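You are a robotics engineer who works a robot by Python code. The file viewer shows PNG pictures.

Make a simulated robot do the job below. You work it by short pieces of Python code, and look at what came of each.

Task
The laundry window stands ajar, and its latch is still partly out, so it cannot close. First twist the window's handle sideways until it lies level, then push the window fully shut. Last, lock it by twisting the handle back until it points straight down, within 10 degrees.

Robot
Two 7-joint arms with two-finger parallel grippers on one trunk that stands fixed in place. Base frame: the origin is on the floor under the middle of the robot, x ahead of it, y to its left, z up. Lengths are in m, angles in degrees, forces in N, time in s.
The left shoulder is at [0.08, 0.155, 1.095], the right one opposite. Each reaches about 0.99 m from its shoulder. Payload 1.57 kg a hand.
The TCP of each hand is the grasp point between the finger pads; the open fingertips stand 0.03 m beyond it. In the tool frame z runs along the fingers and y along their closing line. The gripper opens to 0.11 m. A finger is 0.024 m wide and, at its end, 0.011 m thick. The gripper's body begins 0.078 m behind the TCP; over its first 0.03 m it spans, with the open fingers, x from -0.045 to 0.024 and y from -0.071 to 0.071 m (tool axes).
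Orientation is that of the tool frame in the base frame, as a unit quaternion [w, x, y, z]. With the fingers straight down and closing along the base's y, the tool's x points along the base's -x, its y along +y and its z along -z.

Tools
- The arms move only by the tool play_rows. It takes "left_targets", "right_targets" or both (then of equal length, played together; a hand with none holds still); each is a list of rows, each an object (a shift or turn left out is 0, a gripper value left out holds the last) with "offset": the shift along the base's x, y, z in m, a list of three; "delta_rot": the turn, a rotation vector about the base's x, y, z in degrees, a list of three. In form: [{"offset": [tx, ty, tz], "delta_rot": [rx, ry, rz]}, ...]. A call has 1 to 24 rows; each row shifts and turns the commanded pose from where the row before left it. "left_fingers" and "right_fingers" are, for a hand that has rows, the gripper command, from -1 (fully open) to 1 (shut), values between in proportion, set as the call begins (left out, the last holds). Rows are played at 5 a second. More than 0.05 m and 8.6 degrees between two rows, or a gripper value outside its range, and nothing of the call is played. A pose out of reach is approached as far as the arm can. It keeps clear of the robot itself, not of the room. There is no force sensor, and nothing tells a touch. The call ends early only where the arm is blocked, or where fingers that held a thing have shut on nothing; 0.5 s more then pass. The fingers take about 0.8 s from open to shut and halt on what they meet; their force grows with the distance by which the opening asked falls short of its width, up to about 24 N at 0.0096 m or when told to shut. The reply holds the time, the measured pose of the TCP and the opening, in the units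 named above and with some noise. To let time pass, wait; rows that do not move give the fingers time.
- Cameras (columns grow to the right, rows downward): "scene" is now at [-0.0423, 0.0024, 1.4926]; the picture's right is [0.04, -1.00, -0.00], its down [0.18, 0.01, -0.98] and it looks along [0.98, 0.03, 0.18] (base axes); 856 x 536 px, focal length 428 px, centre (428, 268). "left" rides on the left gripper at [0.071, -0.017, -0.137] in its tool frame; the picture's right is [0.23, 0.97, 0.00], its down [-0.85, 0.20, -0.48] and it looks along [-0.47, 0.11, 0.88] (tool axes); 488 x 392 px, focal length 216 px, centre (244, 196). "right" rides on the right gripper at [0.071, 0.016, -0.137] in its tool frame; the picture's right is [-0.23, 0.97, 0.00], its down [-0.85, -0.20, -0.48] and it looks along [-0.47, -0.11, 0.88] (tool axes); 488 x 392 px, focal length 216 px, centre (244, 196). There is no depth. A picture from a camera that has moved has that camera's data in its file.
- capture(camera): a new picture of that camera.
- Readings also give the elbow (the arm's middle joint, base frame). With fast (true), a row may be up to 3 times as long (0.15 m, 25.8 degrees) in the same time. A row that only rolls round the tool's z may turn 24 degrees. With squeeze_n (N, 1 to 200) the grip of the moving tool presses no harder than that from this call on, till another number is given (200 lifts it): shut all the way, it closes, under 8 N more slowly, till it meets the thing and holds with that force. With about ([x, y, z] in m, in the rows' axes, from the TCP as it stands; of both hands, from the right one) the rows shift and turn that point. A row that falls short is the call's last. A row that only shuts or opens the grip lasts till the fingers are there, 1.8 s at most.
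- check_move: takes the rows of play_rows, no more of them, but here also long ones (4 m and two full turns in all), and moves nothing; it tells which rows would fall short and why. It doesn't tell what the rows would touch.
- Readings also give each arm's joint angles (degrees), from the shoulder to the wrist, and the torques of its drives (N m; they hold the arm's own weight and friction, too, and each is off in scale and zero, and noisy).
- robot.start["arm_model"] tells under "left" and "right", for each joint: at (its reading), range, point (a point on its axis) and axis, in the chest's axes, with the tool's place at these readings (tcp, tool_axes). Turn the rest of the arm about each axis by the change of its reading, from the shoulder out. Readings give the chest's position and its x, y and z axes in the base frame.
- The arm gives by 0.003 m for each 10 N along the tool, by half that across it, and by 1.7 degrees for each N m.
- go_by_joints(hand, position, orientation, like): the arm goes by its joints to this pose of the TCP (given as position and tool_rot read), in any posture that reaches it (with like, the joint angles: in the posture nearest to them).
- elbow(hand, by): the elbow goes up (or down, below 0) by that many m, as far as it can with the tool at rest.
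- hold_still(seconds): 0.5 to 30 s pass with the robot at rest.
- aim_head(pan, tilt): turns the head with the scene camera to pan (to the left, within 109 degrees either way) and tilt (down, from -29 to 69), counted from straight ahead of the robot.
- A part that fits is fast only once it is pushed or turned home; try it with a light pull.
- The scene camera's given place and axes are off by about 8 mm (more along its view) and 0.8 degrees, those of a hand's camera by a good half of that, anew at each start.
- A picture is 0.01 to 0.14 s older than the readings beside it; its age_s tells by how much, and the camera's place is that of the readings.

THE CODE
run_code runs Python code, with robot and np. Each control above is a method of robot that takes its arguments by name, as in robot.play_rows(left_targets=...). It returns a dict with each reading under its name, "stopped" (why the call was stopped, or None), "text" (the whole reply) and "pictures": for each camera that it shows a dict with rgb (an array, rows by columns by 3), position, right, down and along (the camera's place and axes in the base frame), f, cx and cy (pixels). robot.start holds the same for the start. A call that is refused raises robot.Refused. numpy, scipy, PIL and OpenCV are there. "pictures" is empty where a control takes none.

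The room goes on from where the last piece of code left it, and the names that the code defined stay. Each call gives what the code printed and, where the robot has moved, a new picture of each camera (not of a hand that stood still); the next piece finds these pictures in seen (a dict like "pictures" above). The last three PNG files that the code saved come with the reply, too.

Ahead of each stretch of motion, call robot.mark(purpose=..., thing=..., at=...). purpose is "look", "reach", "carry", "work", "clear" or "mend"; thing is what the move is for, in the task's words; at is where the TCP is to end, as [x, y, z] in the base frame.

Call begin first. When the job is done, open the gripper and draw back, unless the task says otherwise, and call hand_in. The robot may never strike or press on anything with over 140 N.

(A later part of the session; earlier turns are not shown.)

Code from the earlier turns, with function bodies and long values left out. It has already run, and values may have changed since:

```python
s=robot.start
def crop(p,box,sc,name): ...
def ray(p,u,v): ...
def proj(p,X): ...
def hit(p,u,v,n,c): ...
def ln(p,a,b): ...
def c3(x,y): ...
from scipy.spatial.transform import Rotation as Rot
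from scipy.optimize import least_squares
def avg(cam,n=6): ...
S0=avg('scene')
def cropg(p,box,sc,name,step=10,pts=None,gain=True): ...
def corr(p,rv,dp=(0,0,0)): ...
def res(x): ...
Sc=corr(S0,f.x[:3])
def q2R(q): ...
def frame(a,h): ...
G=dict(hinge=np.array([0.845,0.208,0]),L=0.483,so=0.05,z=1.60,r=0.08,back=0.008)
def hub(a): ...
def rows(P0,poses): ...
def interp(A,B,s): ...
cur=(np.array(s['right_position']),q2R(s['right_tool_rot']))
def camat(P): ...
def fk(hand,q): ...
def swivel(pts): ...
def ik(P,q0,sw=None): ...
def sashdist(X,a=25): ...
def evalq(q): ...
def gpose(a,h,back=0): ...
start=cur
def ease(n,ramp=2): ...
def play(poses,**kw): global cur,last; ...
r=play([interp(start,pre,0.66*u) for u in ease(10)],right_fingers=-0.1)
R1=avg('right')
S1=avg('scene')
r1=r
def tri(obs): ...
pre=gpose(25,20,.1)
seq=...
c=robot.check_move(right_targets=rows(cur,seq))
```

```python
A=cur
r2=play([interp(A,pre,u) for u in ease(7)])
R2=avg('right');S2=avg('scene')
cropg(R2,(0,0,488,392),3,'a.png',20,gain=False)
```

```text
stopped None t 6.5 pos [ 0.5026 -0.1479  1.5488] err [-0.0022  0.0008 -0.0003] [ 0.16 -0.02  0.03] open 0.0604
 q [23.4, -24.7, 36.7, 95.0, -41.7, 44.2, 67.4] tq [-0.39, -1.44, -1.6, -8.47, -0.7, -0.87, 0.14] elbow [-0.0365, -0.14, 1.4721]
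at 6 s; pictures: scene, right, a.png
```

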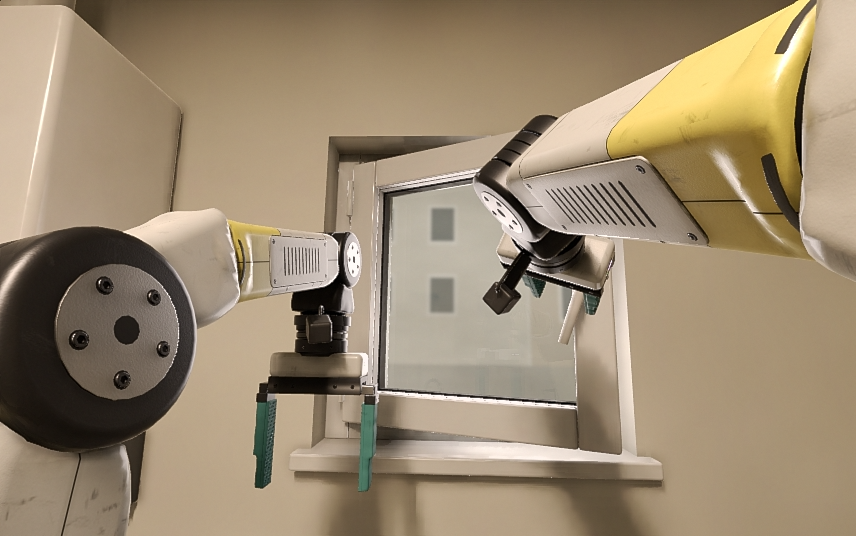

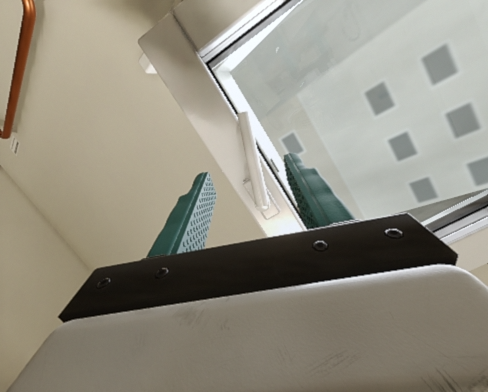

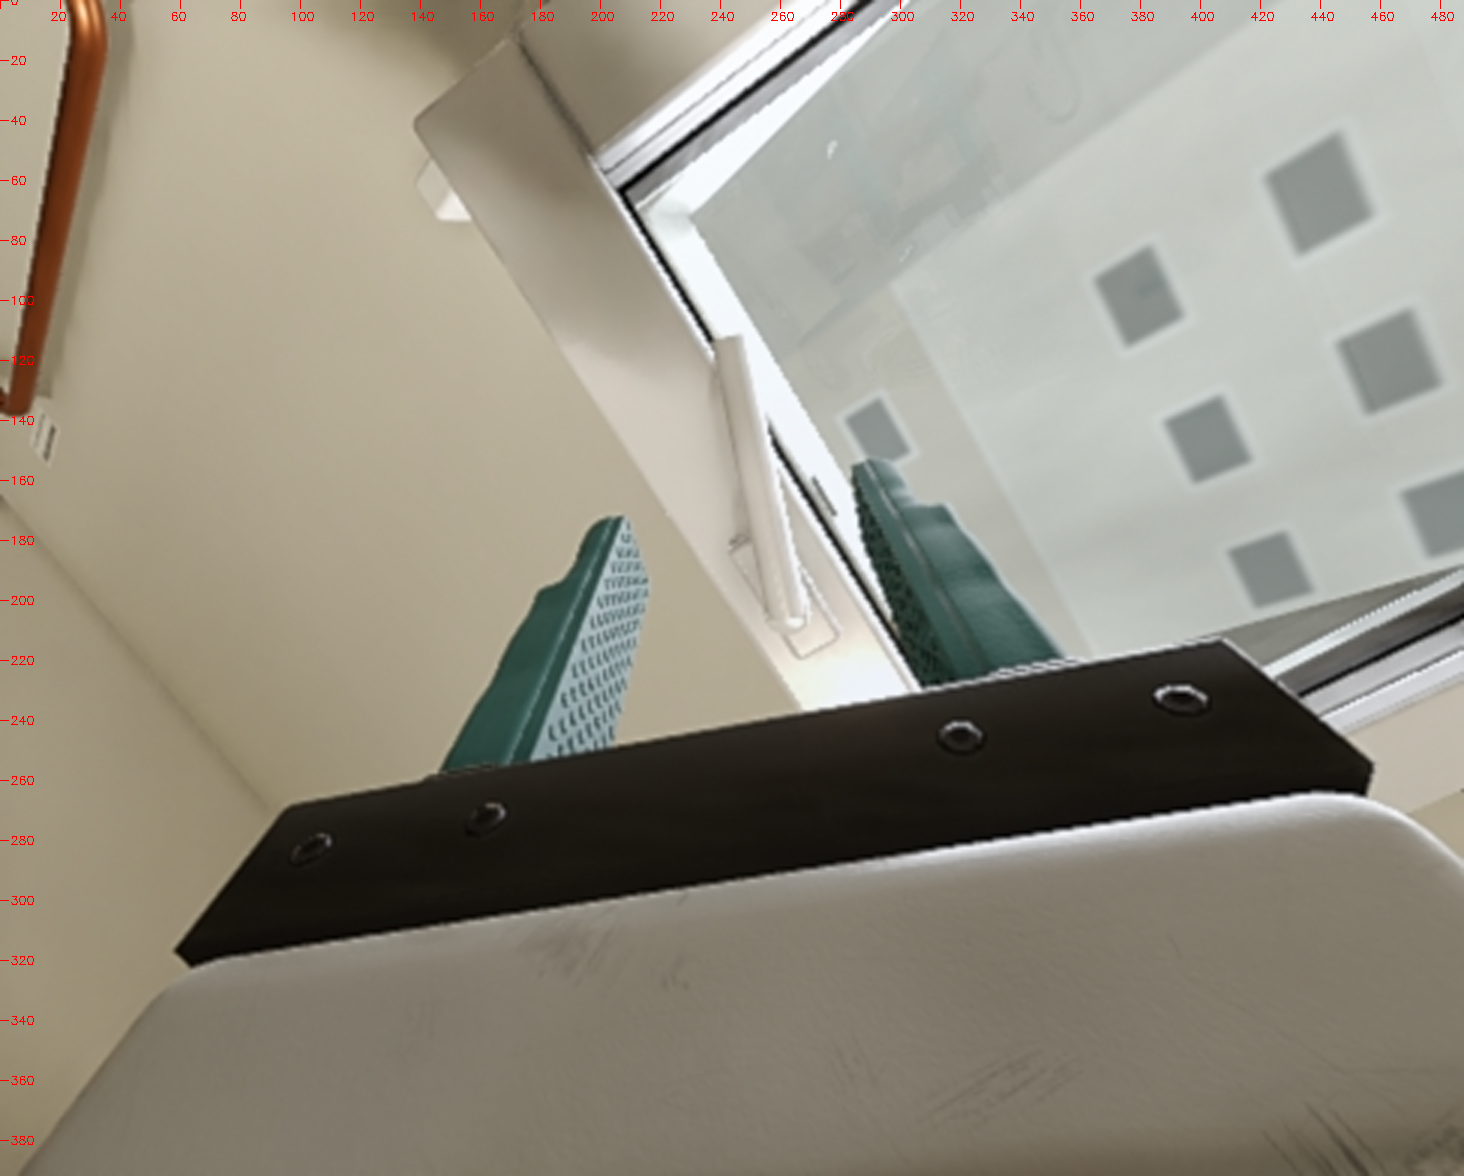

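```python
cropg(R2,(195,100,305,230),9,'a.png');cropg(R2,(125,0,245,90),10,'b.png');cropg(S2,(480,250,630,355),8,'c.png')
print({k:R2[k] for k in R2 if k!='rgb'},{k:S2[k] for k in S2 if k!='rgb'},r2['chest position'],r2['chest axes'])
print({k:S0[k] for k in S0 if k!='rgb'})
```

```text
{'position': array([ 0.3786, -0.0591,  1.5227]), 'right': array([0.4105, 0.735 , 0.5396]), 'down': array([-0.4341, -0.3628,  0.8245]), 'along': array([ 0.8019, -0.5727,  0.1702]), 'f': 216.2, 'cx': 244.0, 'cy': 196.0, 'age_s': 0.029} {'position': array([-0.0427,  0.0038,  1.4925]), 'right': array([ 0.0353, -0.9994,  0.0003]), 'down': array([ 0.1763,  0.006 , -0.9843]), 'along': array([0.9837, 0.0348, 0.1764]), 'f': 428.5, 'cx': 428.0, 'cy': 268.0, 'age_s': 0.05} [0.0823, 0.0011, 1.0941] [[1.0, 0.0, -0.002], [0.0, 1.0, -0.0003], [0.002, 0.0003, 1.0]]
{'position': array([-0.0423,  0.0024,  1.4926]), 'right': array([ 0.0353, -0.9994, -0.0007]), 'down': array([ 0.1761,  0.007 , -0.9844]), 'along': array([0.9837, 0.0346, 0.1762]), 'f': 428.5, 'cx': 428.0, 'cy': 268.0, 'age_s': 0.041}
at 6 s; pictures: a.png, b.png, c.png
```

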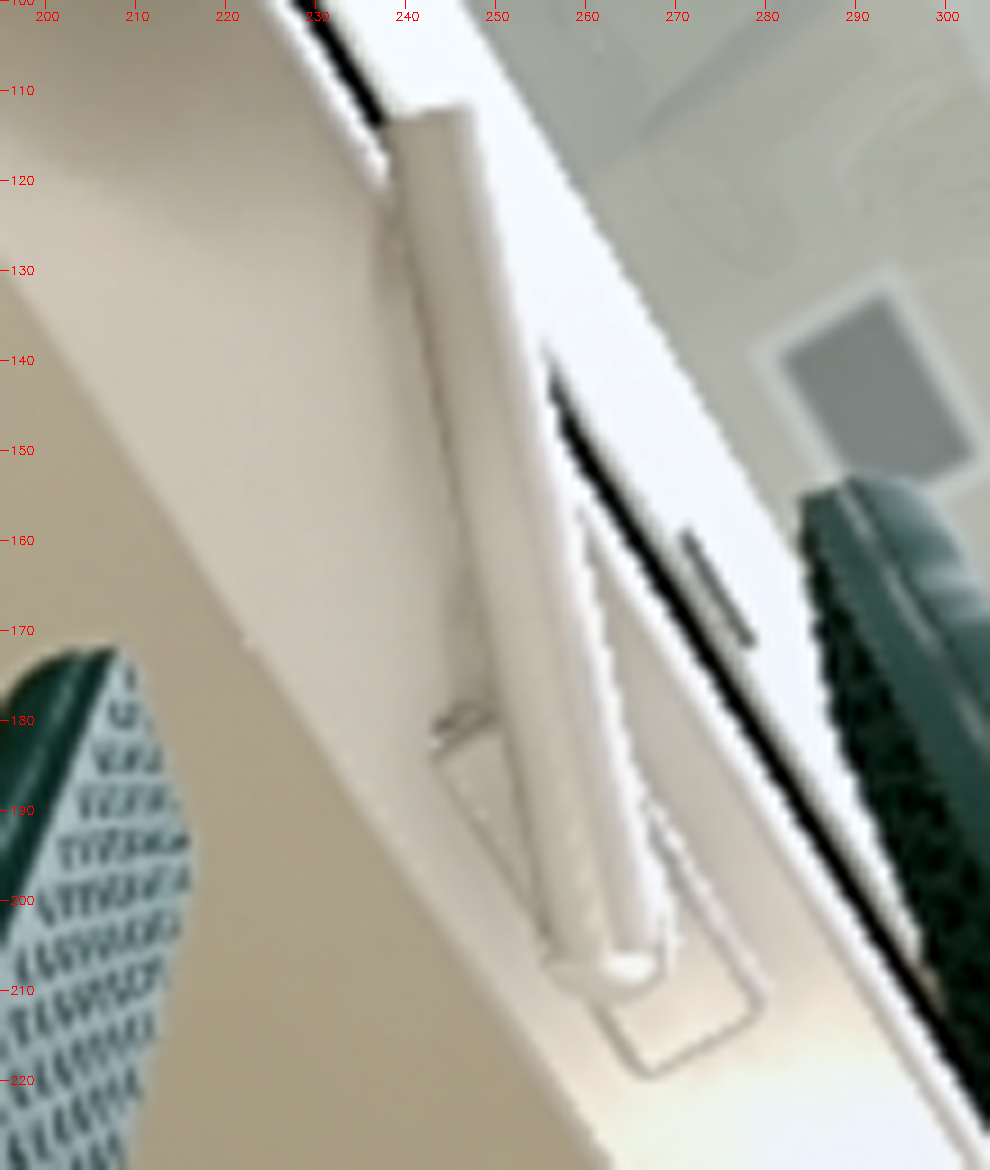

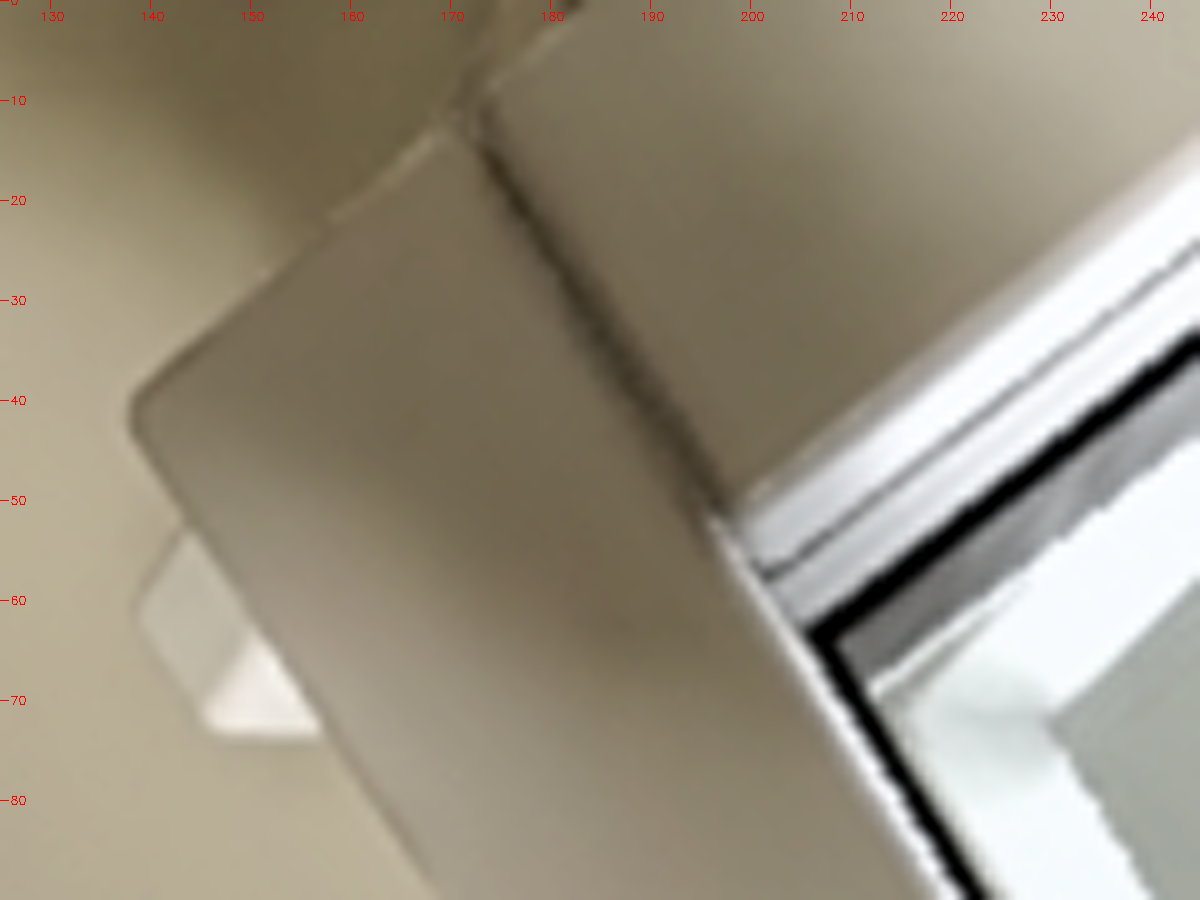

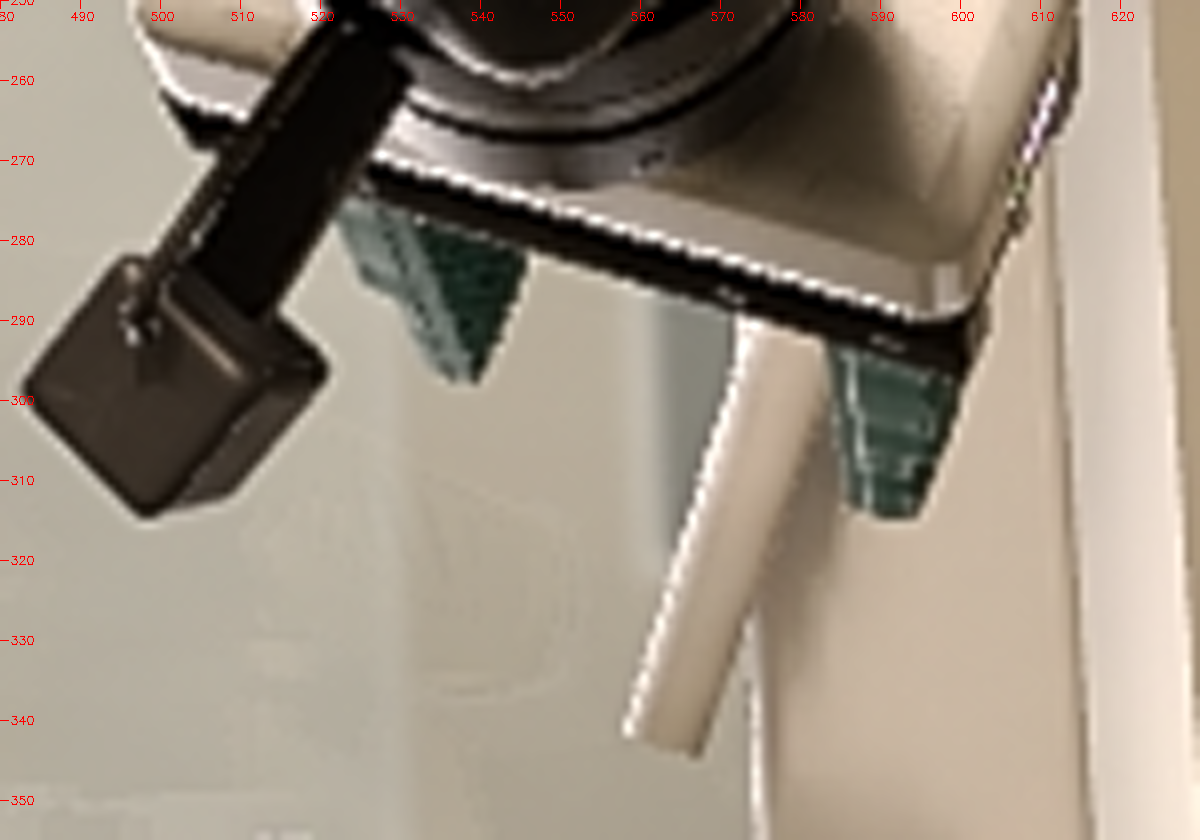

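```python
def meas(r): return np.array(r['right_position']),q2R(r['right_tool_rot'])
T1,T2=meas(r1),meas(r2);T0=meas(s)
init=dict(sr0=-.0137,sr1=.0075,sr2=0,sp0=0,sp1=0,sp2=0,hr0=0,hr1=0,hr2=0,hp0=0,hp1=0,hp2=0,
 xw=.765,yl=.24,yr=-.335,zt=1.9,zb=1.3,xf=.85,xs=.73,ysl=.27,ysr=-.36,zs=1.27,
 hx=.84,hy=.205,a=25,u0=.003,u1=.51,uj=.45,z0=1.335,z1=1.87,L=.48,z=1.6,so=.045,h=20,ll=.12,pw=.014,ph=.032,pt=.01,fx=.011,fz=.03,yaw=0,wo=0)
names=list(init)
def cams(v):
    sr=[v['sr%d'%i] for i in range(3)];sp=np.array([v['sp%d'%i] for i in range(3)])
    hr=[v['hr%d'%i] for i in range(3)];hp=[v['hp%d'%i] for i in range(3)]
    return (lambda p:corr(p,sr,sp)),(lambda p,T:corr(p,T[1].apply(hr),T[1].apply(hp)))
def dline(p,A,B,uv):
    a,b=proj(p,A),proj(p,B);d=(b-a)/np.linalg.norm(b-a);e=np.array(uv)-a;return np.array([d[0]*e[1]-d[1]*e[0]])
extra=[]
def resid(x,show=False):
    v=dict(zip(names,x));cs,ch=cams(v);S=cs(S0);H1=ch(R1,T1);H2=ch(R2,T2);out=[]
    def add(nm,e,sg=1): out.append((nm,np.atleast_1d(e),sg))
    Ry=Rot.from_rotvec([0,0,v['yaw']],degrees=True)
    def W(a,b,c): return Ry.apply(np.array([v[a],v[b],v[c]])-[.8,0,0])+[.8,0,0]
    for k,uv in [(('xw','yl','zt'),(328,136.2)),(('xw','yr','zt'),(615,135)),(('xw','yl','zb'),(310.7,448.7)),(('xw','yr','zb'),(636.2,456)),(('xf','yl','zb'),(324.3,438.2)),(('xf','yl','zt'),(338.5,154.2)),(('xs','ysl','zs'),(288,471)),(('xs','ysr','zs'),(662.5,480)),(('xw','ysr','zb'),(651,456.7))]: add('S%s'%(k,),proj(S,W(*k))-uv,.5)
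    for k,uv in [(('xs','ysr','zs'),(240.5,133)),(('xw','yr','zb'),(259.5,142.3)),(('xf','yr','zb'),(271,149.5)),(('xw','ysr','zb'),(251,147))]: add('H1%s'%(k,),proj(H1,W(*k))-uv,.7)
    add('H1 sill',dline(H1,W('xs','ysr','zs'),W('xs','ysl','zs'),(384.5,42.7)),.7)
    add('H2 sill',proj(H2,W('xs','ysr','zs'))-(138,61.5),.7)
    n,t,l,_=frame(v['a'],v['h'])
    def Q(u,w,z): return np.array([v['hx'],v['hy'],z])-t*u-n*(w+v['wo'])
    for k,uv in [(('u0','z1'),(352.5,165.3)),(('u0','z0'),(342,421.3)),(('u1','z1'),(601.3,112.3)),(('u1','z0'),(621.5,455)),(('uj','z0'),(578,449.5)),(('uj','z1'),(563.3,120.2))]: add('S%s'%(k,),proj(S,Q(v[k[0]],0,v[k[1]]))-uv,.5)
    add('H1c',proj(H1,Q(v['u1'],0,v['z0']))-(276,110.8),.7);add('H1j',proj(H1,Q(v['uj'],0,v['z0']))-(310,98.7),.7)
    add('H1b',dline(H1,Q(.5,0,v['z0']),Q(.1,0,v['z0']),(486,36)),.7)
    add('H2c',proj(H2,Q(v['u1'],0,v['z0']))-(136.8,41.2),.7);add('H2j',proj(H2,Q(v['uj'],0,v['z0']))-(170.8,10.5),.7)
    add('H2e',dline(H2,Q(v['u1'],0,1.4),Q(v['u1'],0,1.6),(263,230)),.7)
    for uv in [(349,215),(349.5,181),(340,402)]: add('hinge',dline(S,[v['hx'],v['hy'],1.4],[v['hx'],v['hy'],1.8],uv),.7)
    for sx,sz,a_,b_ in [(1,1,(597.3,251.5),(267,220.3)),(-1,1,(579.5,252),(280.5,212)),(1,-1,(599.7,292.8),(243,184.5))]:
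        X=Q(v['L']+sx*v['pw'],v['pt'],v['z']+sz*v['ph']);add('Sp',proj(S,X)-a_,.7);add('H2p',proj(H2,X)-b_,.7)
    Hb=Q(v['L'],v['so'],v['z']);Tp=Hb+l*v['ll']
    add('Stip',proj(S,Tp)-(561.7,343.2),.6);add('H1tip',proj(H1,Tp)-(372.8,173.7),.7);add('H2tip',proj(H2,Tp)-(242.7,112.3),.7)
    add('Slev',dline(S,Hb,Tp,(585,270)),.6);add('H1lev',dline(H1,Hb,Tp,(379,217)),.7);add('H2lev',dline(H2,Hb,Tp,(262,205)),.7)
    for sy,uh,u1,u2 in [(-1,(208.5,172),(730.5,377),(586,313.5)),(1,(284,155),(665.5,365.5),(540,298))]:
        X=np.array([v['fx'],sy*.0302,v['fz']])
        add('fH',proj(H2,T2[0]+T2[1].apply(X))-uh,1);add('fS1',proj(cs(S1),T1[0]+T1[1].apply(X))-u1,1.2);add('fS2',proj(cs(S2),T2[0]+T2[1].apply(X))-u2,1.2)
    for fn in extra: fn(v,cs,ch,add,W)
    for i in range(3):
        add('p',v['sr%d'%i],.012);add('p',v['sp%d'%i],[.01,.006,.006][i]);add('p',v['hr%d'%i],.007);add('p',v['hp%d'%i],.004)
    add('p',v['fx']-.011,.002);add('p',v['fz']-.03,.001);add('p',v['yaw'],2);add('p',v['wo'],.004)
    if show:
        for nm,e,sg in out:
            if nm!='p': print(nm,e.round(1),end='; ')
    return np.concatenate([e/sg for nm,e,sg in out])
def fit():
    global V
    f=least_squares(resid,[init[k] for k in names],x_scale='jac');resid(f.x,True);print()
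    sd=np.sqrt(np.diag(np.linalg.inv(f.jac.T@f.jac)));V=dict(zip(names,f.x))
    print(', '.join('%s %.4f±%.4f'%(k,a,b) for k,a,b in zip(names,f.x,sd)))
fit()
n,t,l,_=frame(V['a'],V['h']);Hb=np.array([V['hx'],V['hy'],V['z']])-t*V['L']-n*(V['so']+V['wo']);print(Hb,Hb+l*V['ll'],hub(25))
```

```text
S('xw', 'yl', 'zt') [0.1 0.2]; S('xw', 'yr', 'zt') [ 0.2 -0.3]; S('xw', 'yl', 'zb') [0.3 0.2]; S('xw', 'yr', 'zb') [-0.1  0.1]; S('xf', 'yl', 'zb') [-0.3  0.1]; S('xf', 'yl', 'zt') [-0.2  0.1]; S('xs', 'ysl', 'zs') [ 0.  -0.1]; S('xs', 'ysr', 'zs') [ 0.1 -0.1]; S('xw', 'ysr', 'zb') [-0.  -0.3]; H1('xs', 'ysr', 'zs') [-0.2  0.1]; H1('xw', 'yr', 'zb') [ 0.1 -0.4]; H1('xf', 'yr', 'zb') [0.4 0.7]; H1('xw', 'ysr', 'zb') [-0.2  0. ]; H1 sill [0.1]; H2 sill [ 0.1 -0.6]; S('u0', 'z1') [0.4 0. ]; S('u0', 'z0') [-0.3  0. ]; S('u1', 'z1') [-0.5 -0. ]; S('u1', 'z0') [-0.3 -0.1]; S('uj', 'z0') [-0.2  0.2]; S('uj', 'z1') [0.1 0.1]; H1c [-0.3  0.1]; H1j [-0.4  0.1]; H1b [-0.1]; H2c [-0.5  0.1]; H2j [0.4 0.3]; H2e [-0.9]; hinge [0.6]; hinge [-0.5]; hinge [-0.1]; Sp [-0.3 -0.6]; H2p [-0.5 -0.1]; Sp [0.4 0.2]; H2p [ 0.7 -0.3]; Sp [-0.4 -0.5]; H2p [-0.1 -0.3]; Stip [0.2 0. ]; H1tip [0.6 0.1]; H2tip [-0.3 -0.1]; Slev [1.1]; H1lev [0.1]; H2lev [-0.7]; fH [ 1.1 -0.2]; fS1 [-0.6  0.6]; fS2 [-0.5 -0.5]; fH [-1.   0.4]; fS1 [0.8 0.5]; fS2 [0.2 0.2]; 
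sr0 -0.0133±0.0007, sr1 0.0091±0.0023, sr2 0.0015±0.0046, sp0 0.0030±0.0028, sp1 -0.0021±0.0029, sp2 -0.0090±0.0019, hr0 0.0037±0.0039, hr1 -0.0028±0.0038, hr2 0.0059±0.0026, hp0 -0.0012±0.0018, hp1 -0.0035±0.0010, hp2 0.0009±0.0015, xw 0.8016±0.0049, yl 0.2485±0.0029, yr -0.3509±0.0026, zt 1.9077±0.0031, zb 1.2804±0.0025, xf 0.8903±0.0058, xs 0.7640±0.0042, ysl 0.2766±0.0030, ysr -0.3775±0.0026, zs 1.2517±0.0026, hx 0.8671±0.0068, hy 0.2129±0.0031, a 24.9996±0.3296, u0 0.0062±0.0035, u1 0.5258±0.0045, uj 0.4643±0.0044, z0 1.3195±0.0021, z1 1.8696±0.0023, L 0.4958±0.0046, z 1.5950±0.0017, so 0.0456±0.0022, h 19.9660±0.3488, ll 0.1202±0.0011, pw 0.0130±0.0005, ph 0.0333±0.0006, pt 0.0117±0.0042, fx 0.0114±0.0016, fz 0.0293±0.0009, yaw 0.0450±0.3090, wo 0.0000±0.0040
[ 0.6162 -0.2172  1.595 ] [ 0.6336 -0.18    1.482 ] [ 0.5918 -0.2089  1.598 ]
at 6 s; pictures: none, as the robot has not moved
```

```python
G.update(hinge=np.array([0.8665,0.2128,0]),L=0.4955,so=0.0456,z=1.595,r=0.08,back=0.005)
print(hub(25),hub(0))
for lean,pit in ((0,10),(0,12),(0,15),(0,18),(-3,13),(3,15)):
    G.update(lean=lean,pit=pit)
    seq=[gpose(25,h) for h in (20,34,48,62,76,92)]+[gpose(a,91) for a in (20,15,10,5,-1.5)]+[gpose(-1.5,h) for h in (80,70,60,50,40,30,20,10,-3)]+[gpose(0,0,0.05),gpose(0,0,0.12)]
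    print(lean,pit,robot.check_move(right_targets=rows(cur,seq))['text'])
G.update(lean=0,pit=15)
```

```text
[ 0.6158 -0.217   1.595 ] [ 0.8209 -0.2827  1.595 ]
0 10 every row is in reach
0 12 every row is in reach
0 15 every row is in reach
0 18 every row is in reach
-3 13 every row is in reach
3 15 every row is in reach
at 6 s; pictures: scene
```

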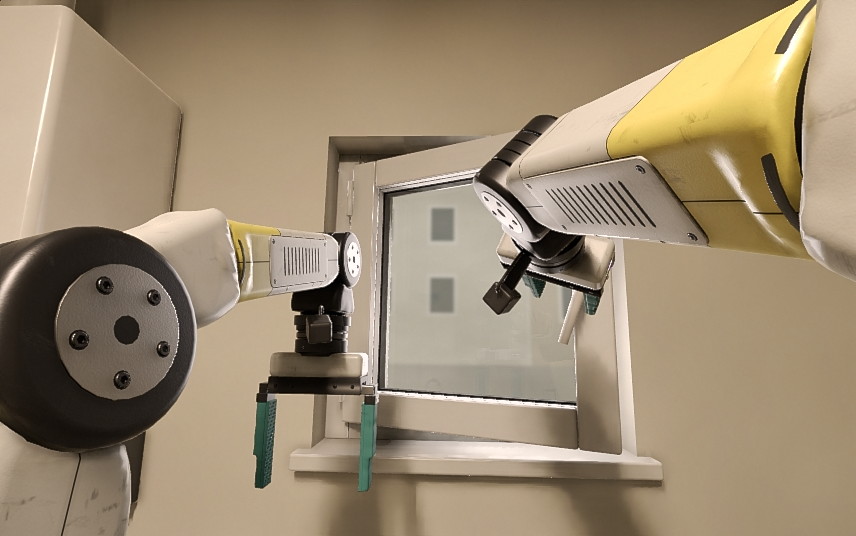

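```python
B=gpose(25,20);A=cur
robot.mark(purpose='reach',thing="the window's handle",at=[float(v) for v in B[0]])
r3=play([interp(A,B,u) for u in ease(7)])
R3=avg('right');S3=avg('scene');T3=meas(r3)
def model(a,h):
    n,t,l,_=frame(a,h);H=hub(a);m=np.cross(n,l)
    P=[H+l*d+m*e for d in (0,.04,.08,.12) for e in (-.008,.008)]
    P+=[G['hinge']-t*u+[0,0,z] for u in (V['u0'],V['uj'],V['u1']) for z in (V['z0'],1.5,1.6,1.7,V['z1'])]
    return P
def show(R,S,T,a,h,box=(120,0,400,260)):
    cs,ch=cams(V)
    cropg(R,box,4,'a.png',20,pts=[proj(ch(R,T),X) for X in model(a,h)],gain=False)
    cropg(S,(300,90,700,490),3,'b.png',20,pts=[proj(cs(S),X) for X in model(a,h)],gain=False)
show(R3,S3,T3,25,20)
```

```text
stopped None t 8.2 pos [ 0.6204 -0.1909  1.521 ] err [-0.0024 -0.0003 -0.    ] [0.12 0.13 0.15] open 0.0604
 q [33.8, -9.5, 45.5, 89.4, -55.3, 38.2, 75.1] tq [-1.14, -7.15, 0.45, -8.98, -0.69, -0.76, 0.17] elbow [0.0646, -0.174, 1.487]
at 8 s; pictures: scene, right, a.png, b.png
```

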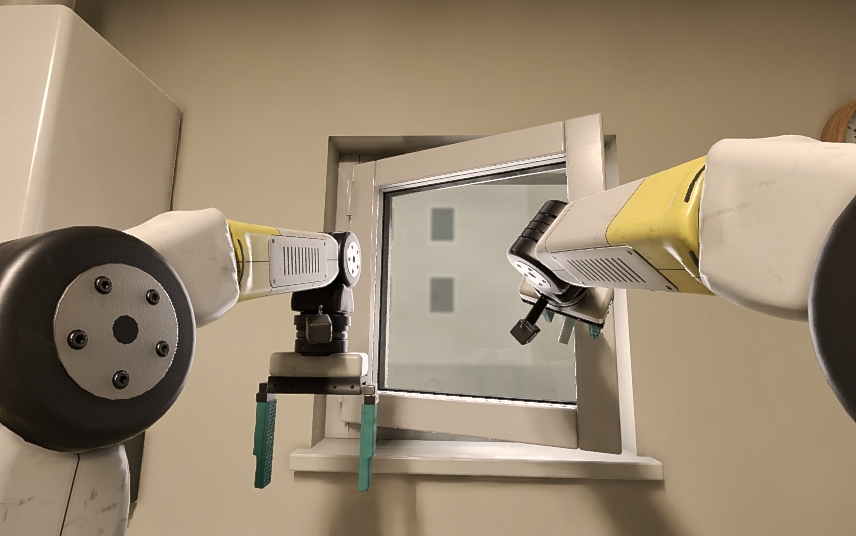

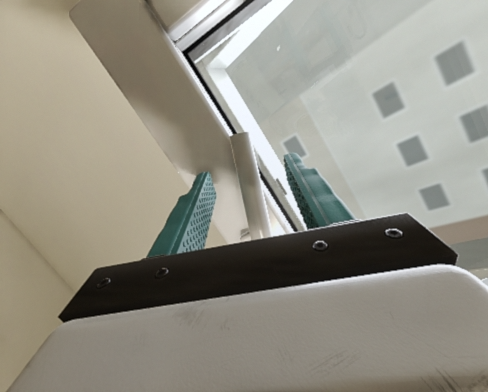

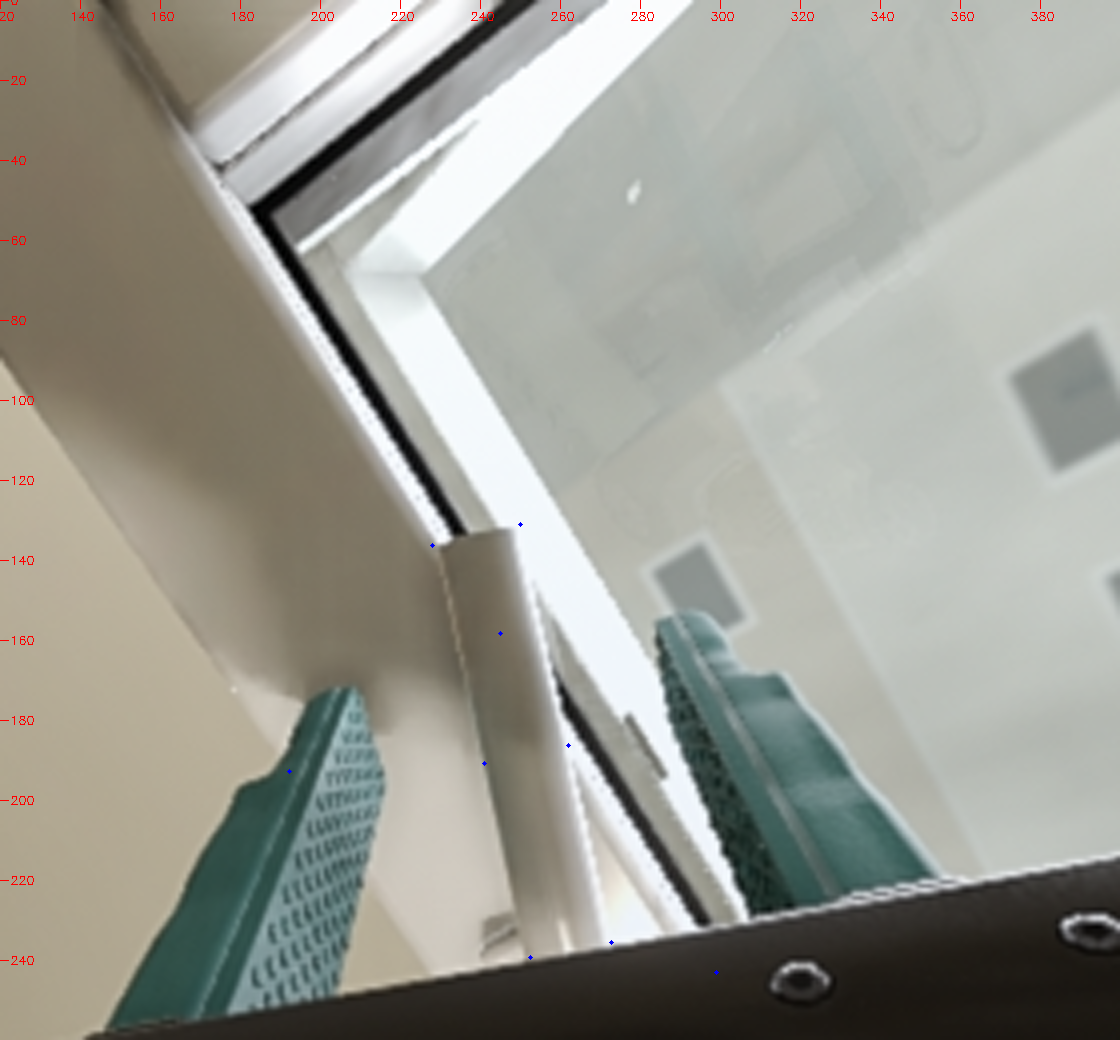

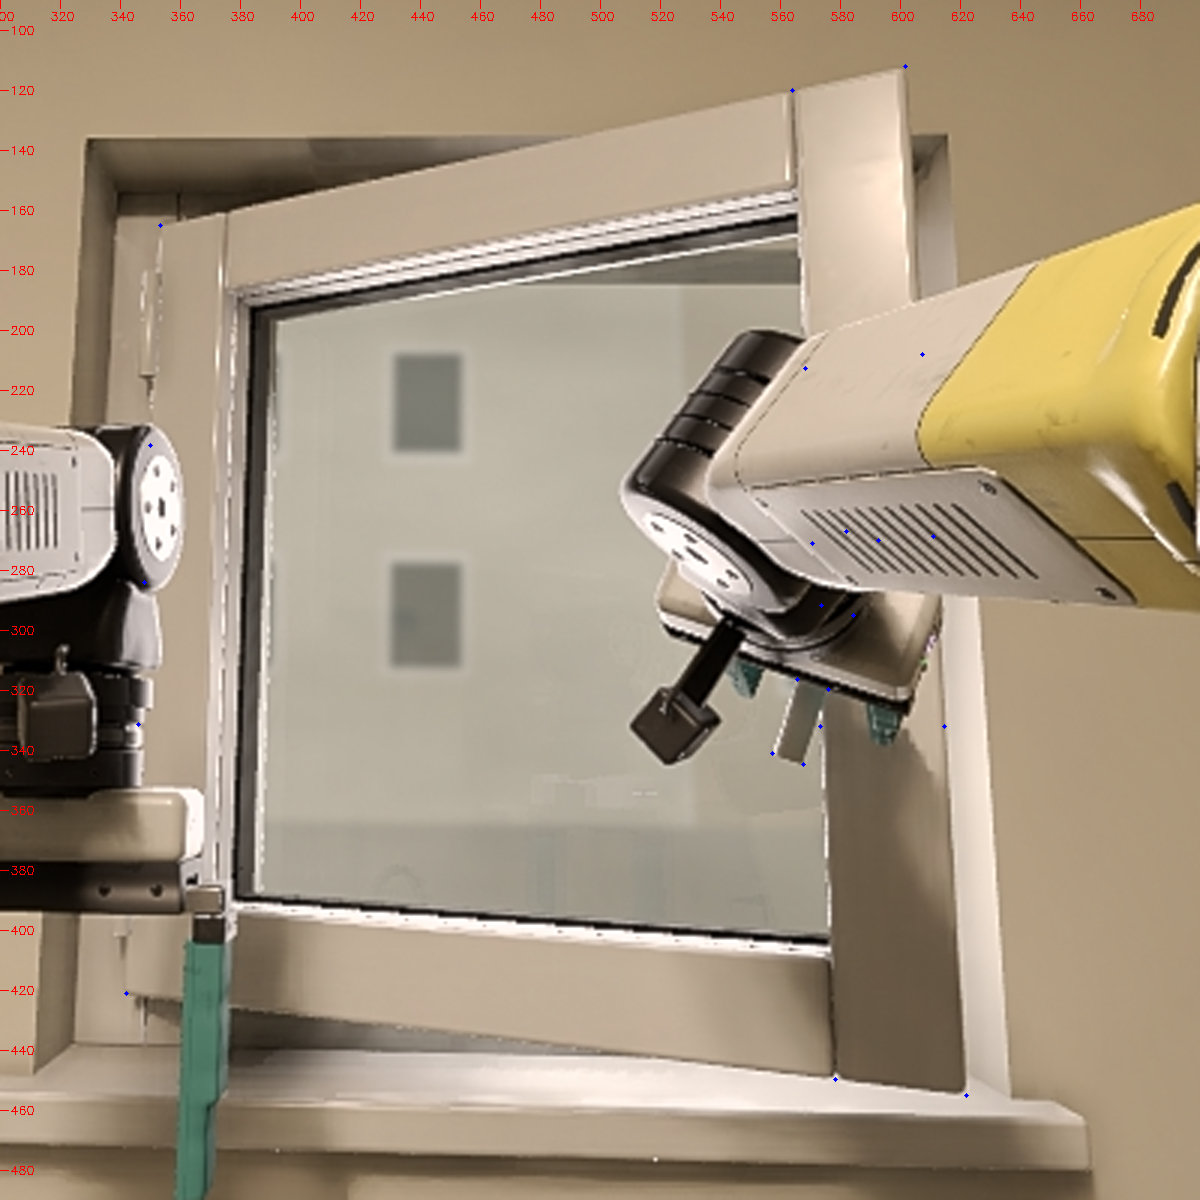

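```python
r4=play([cur],right_fingers=1)
R4=avg('right');T4=meas(r4)
tw=[gpose(25,20+70*u) for u in ease(14)]
print(robot.check_move(right_targets=rows(cur,tw+[gpose(a,90) for a in (16,8,-1)]+[gpose(-1,h) for h in (70,50,30,15,-2)]+[gpose(0,0,.12)]))['text'])
```

```text
stopped None t 9.3 pos [ 0.6203 -0.189   1.5213] err [-0.0025  0.0016  0.0003] [ 0.03 -0.33  0.05] open 0.0166
 q [33.9, -9.7, 45.7, 89.7, -55.9, 37.8, 75.9] tq [-0.24, -4.45, -0.6, -8.16, -0.43, -0.19, 0.17] elbow [0.0649, -0.1716, 1.4894]
every row is in reach
at 9 s; pictures: scene, right
```

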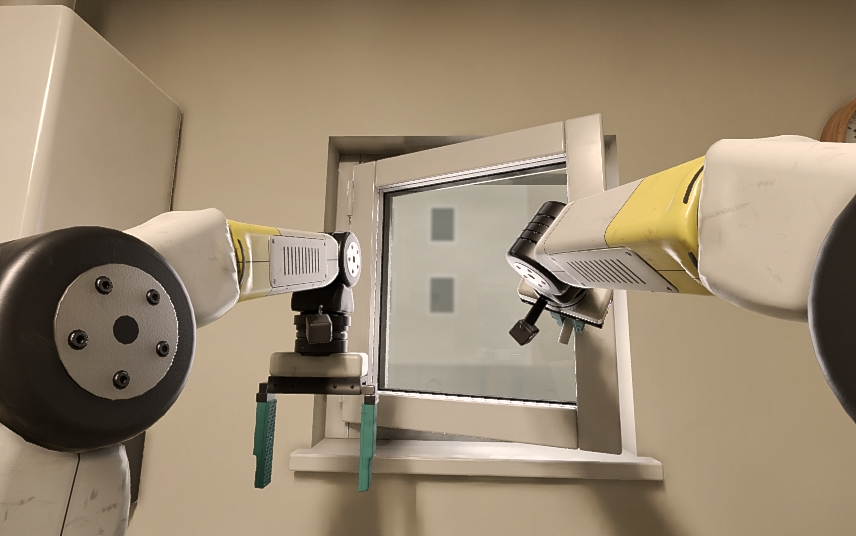

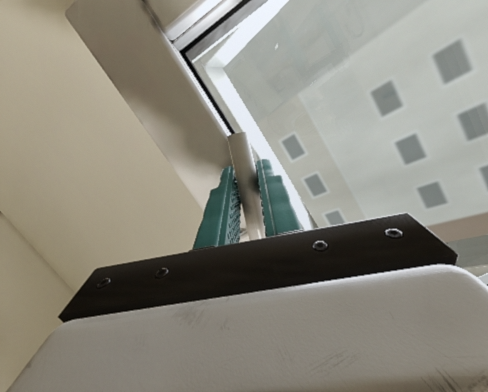

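```python
robot.mark(purpose='work',thing="the window's handle",at=[float(v) for v in tw[-1][0]])
r5=play(tw)
R5=avg('right');S5=avg('scene');T5=meas(r5)
show(R5,S5,T5,25,90)
```

```text
stopped None t 12.6 pos [ 0.6447 -0.145   1.5948] err [ 0.     -0.0014 -0.0002] [ 0.05  0.57 -0.21] open 0.0167
 q [45.5, -9.1, 57.6, 85.0, -63.5, 24.7, 149.8] tq [-3.41, -12.93, 2.09, -17.86, -1.85, -3.03, 0.23] elbow [0.0736, -0.1658, 1.4886]
at 13 s; pictures: scene, right, a.png, b.png
```

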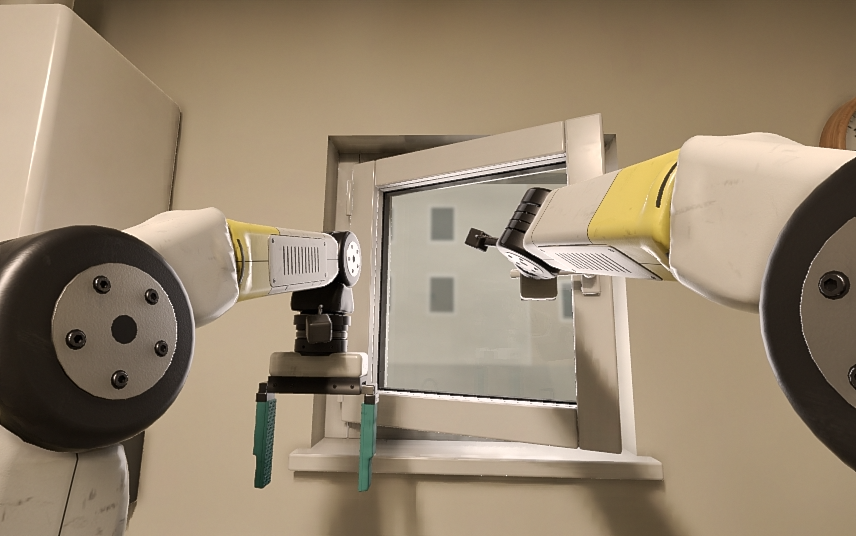

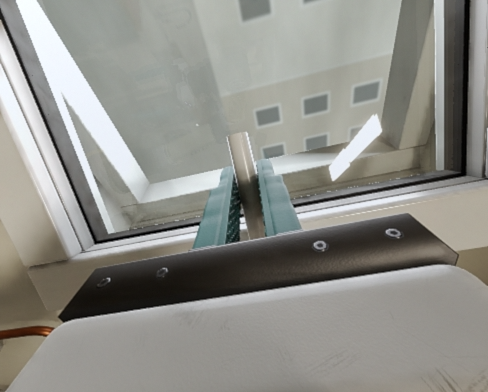

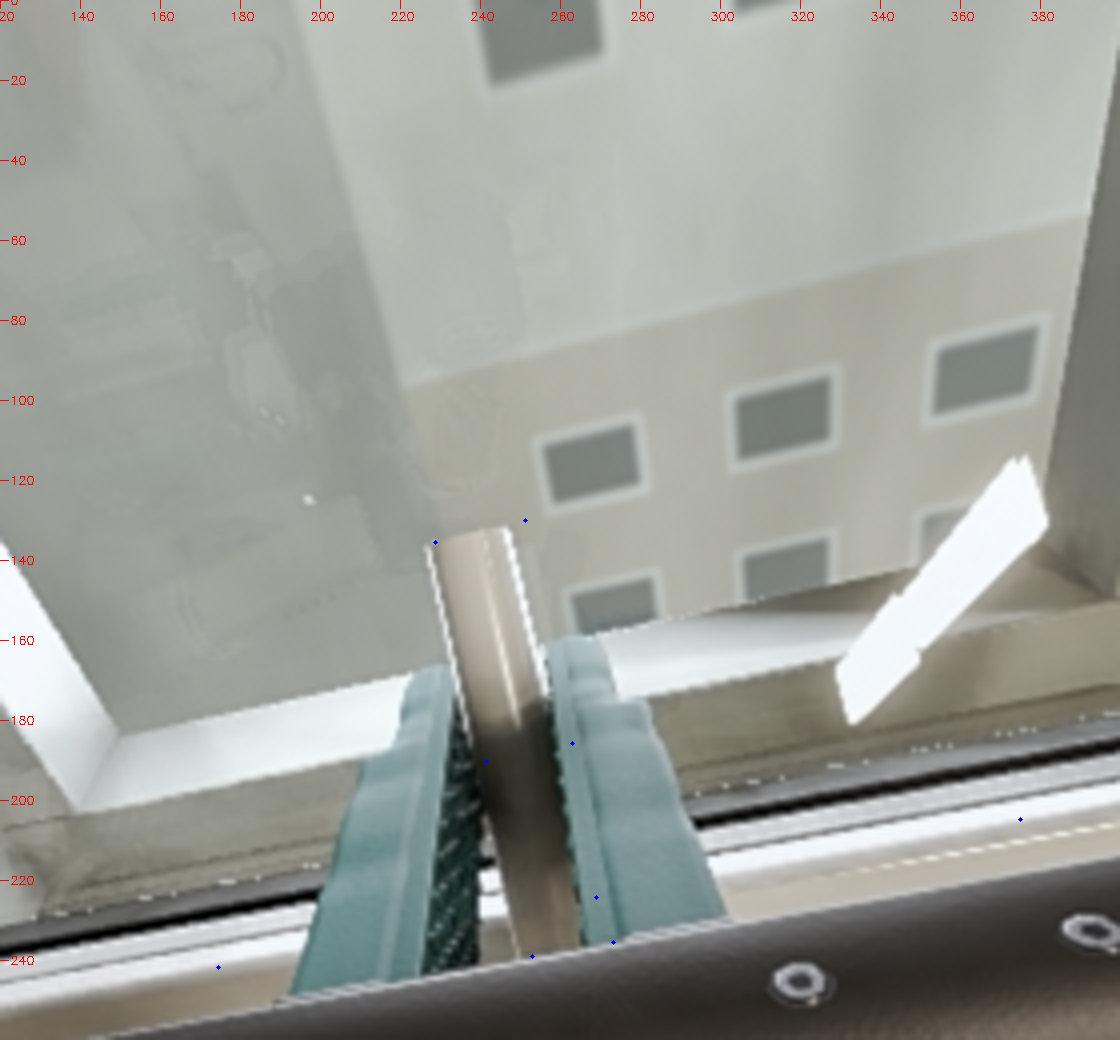

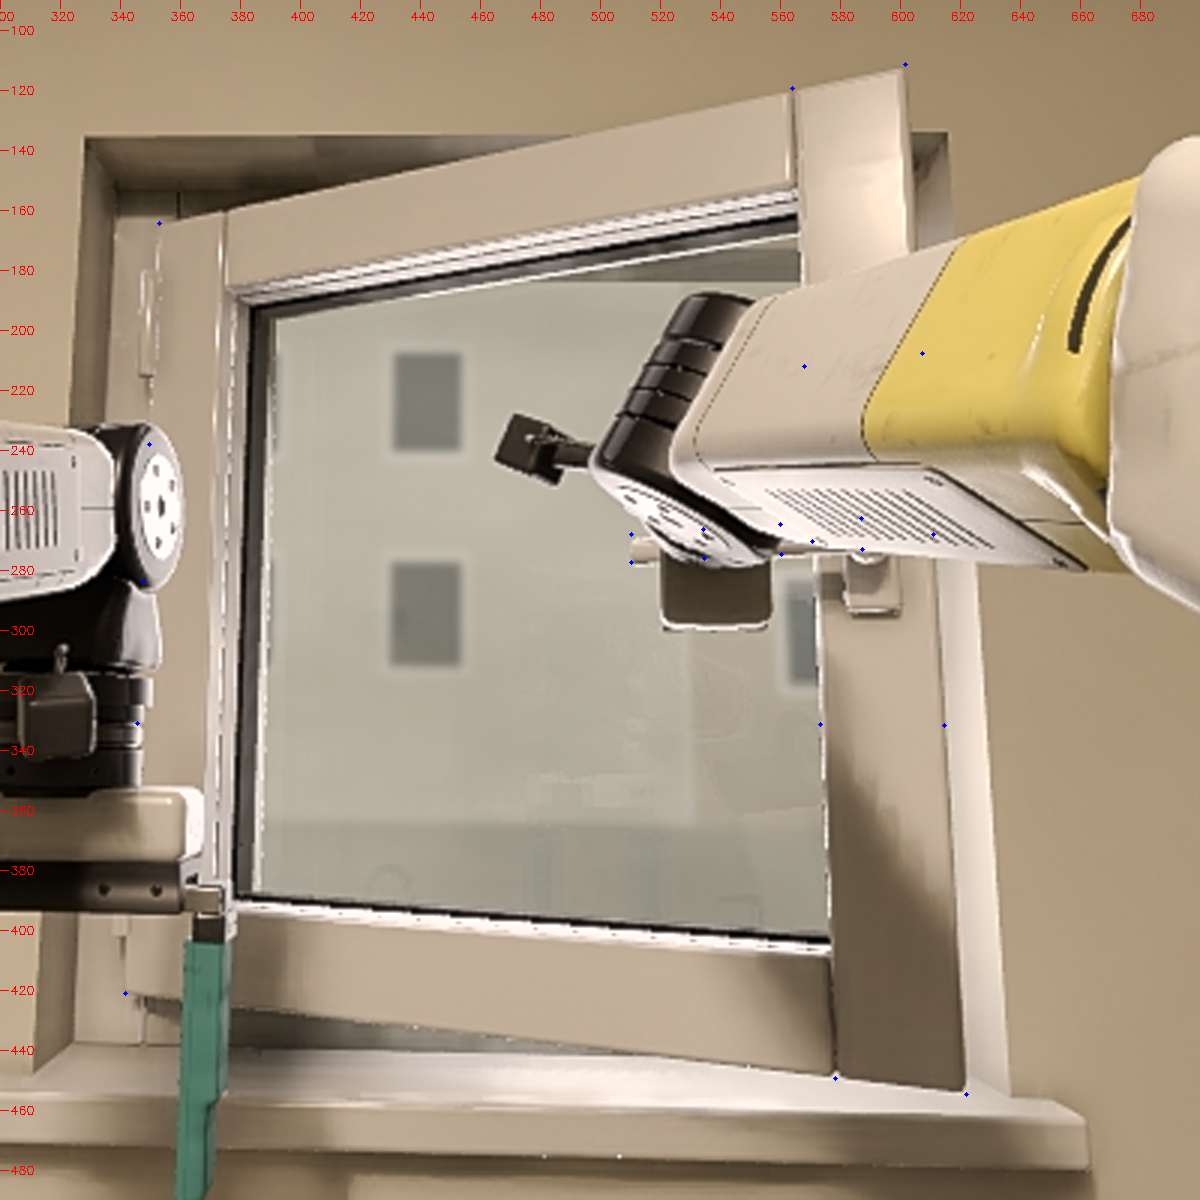

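```python
w=np.array([.33,.66]+[1]*9+[.8,.6,.4,.25,.15]);us=np.cumsum(w)/w.sum()
ps=[gpose(25*(1-u),90) for u in us]
c=robot.check_move(right_targets=rows(cur,ps+[gpose(-1,h) for h in (75,60,45,30,15,-2)]+[gpose(0,0,.12)]))['text'];print(c)
assert c.startswith('every row')
robot.mark(purpose='work',thing="the window",at=[float(v) for v in ps[-1][0]])
r6=play(ps)
R6=avg('right');S6=avg('scene');T6=meas(r6)
show(R6,S6,T6,0,90)
```

```text
every row is in reach
stopped None t 16.0 pos [ 0.8144 -0.2025  1.5946] err [-0.0017  0.0015 -0.0004] [-0.09  0.68 -0.07] open 0.0167
 q [33.0, 33.7, 73.9, 44.4, -42.5, 32.1, 85.5] tq [-2.82, -28.84, 8.42, -13.38, -0.43, -5.78, -0.15] elbow [0.2898, -0.2989, 1.3984]
at 16 s; pictures: scene, right, a.png, b.png
```

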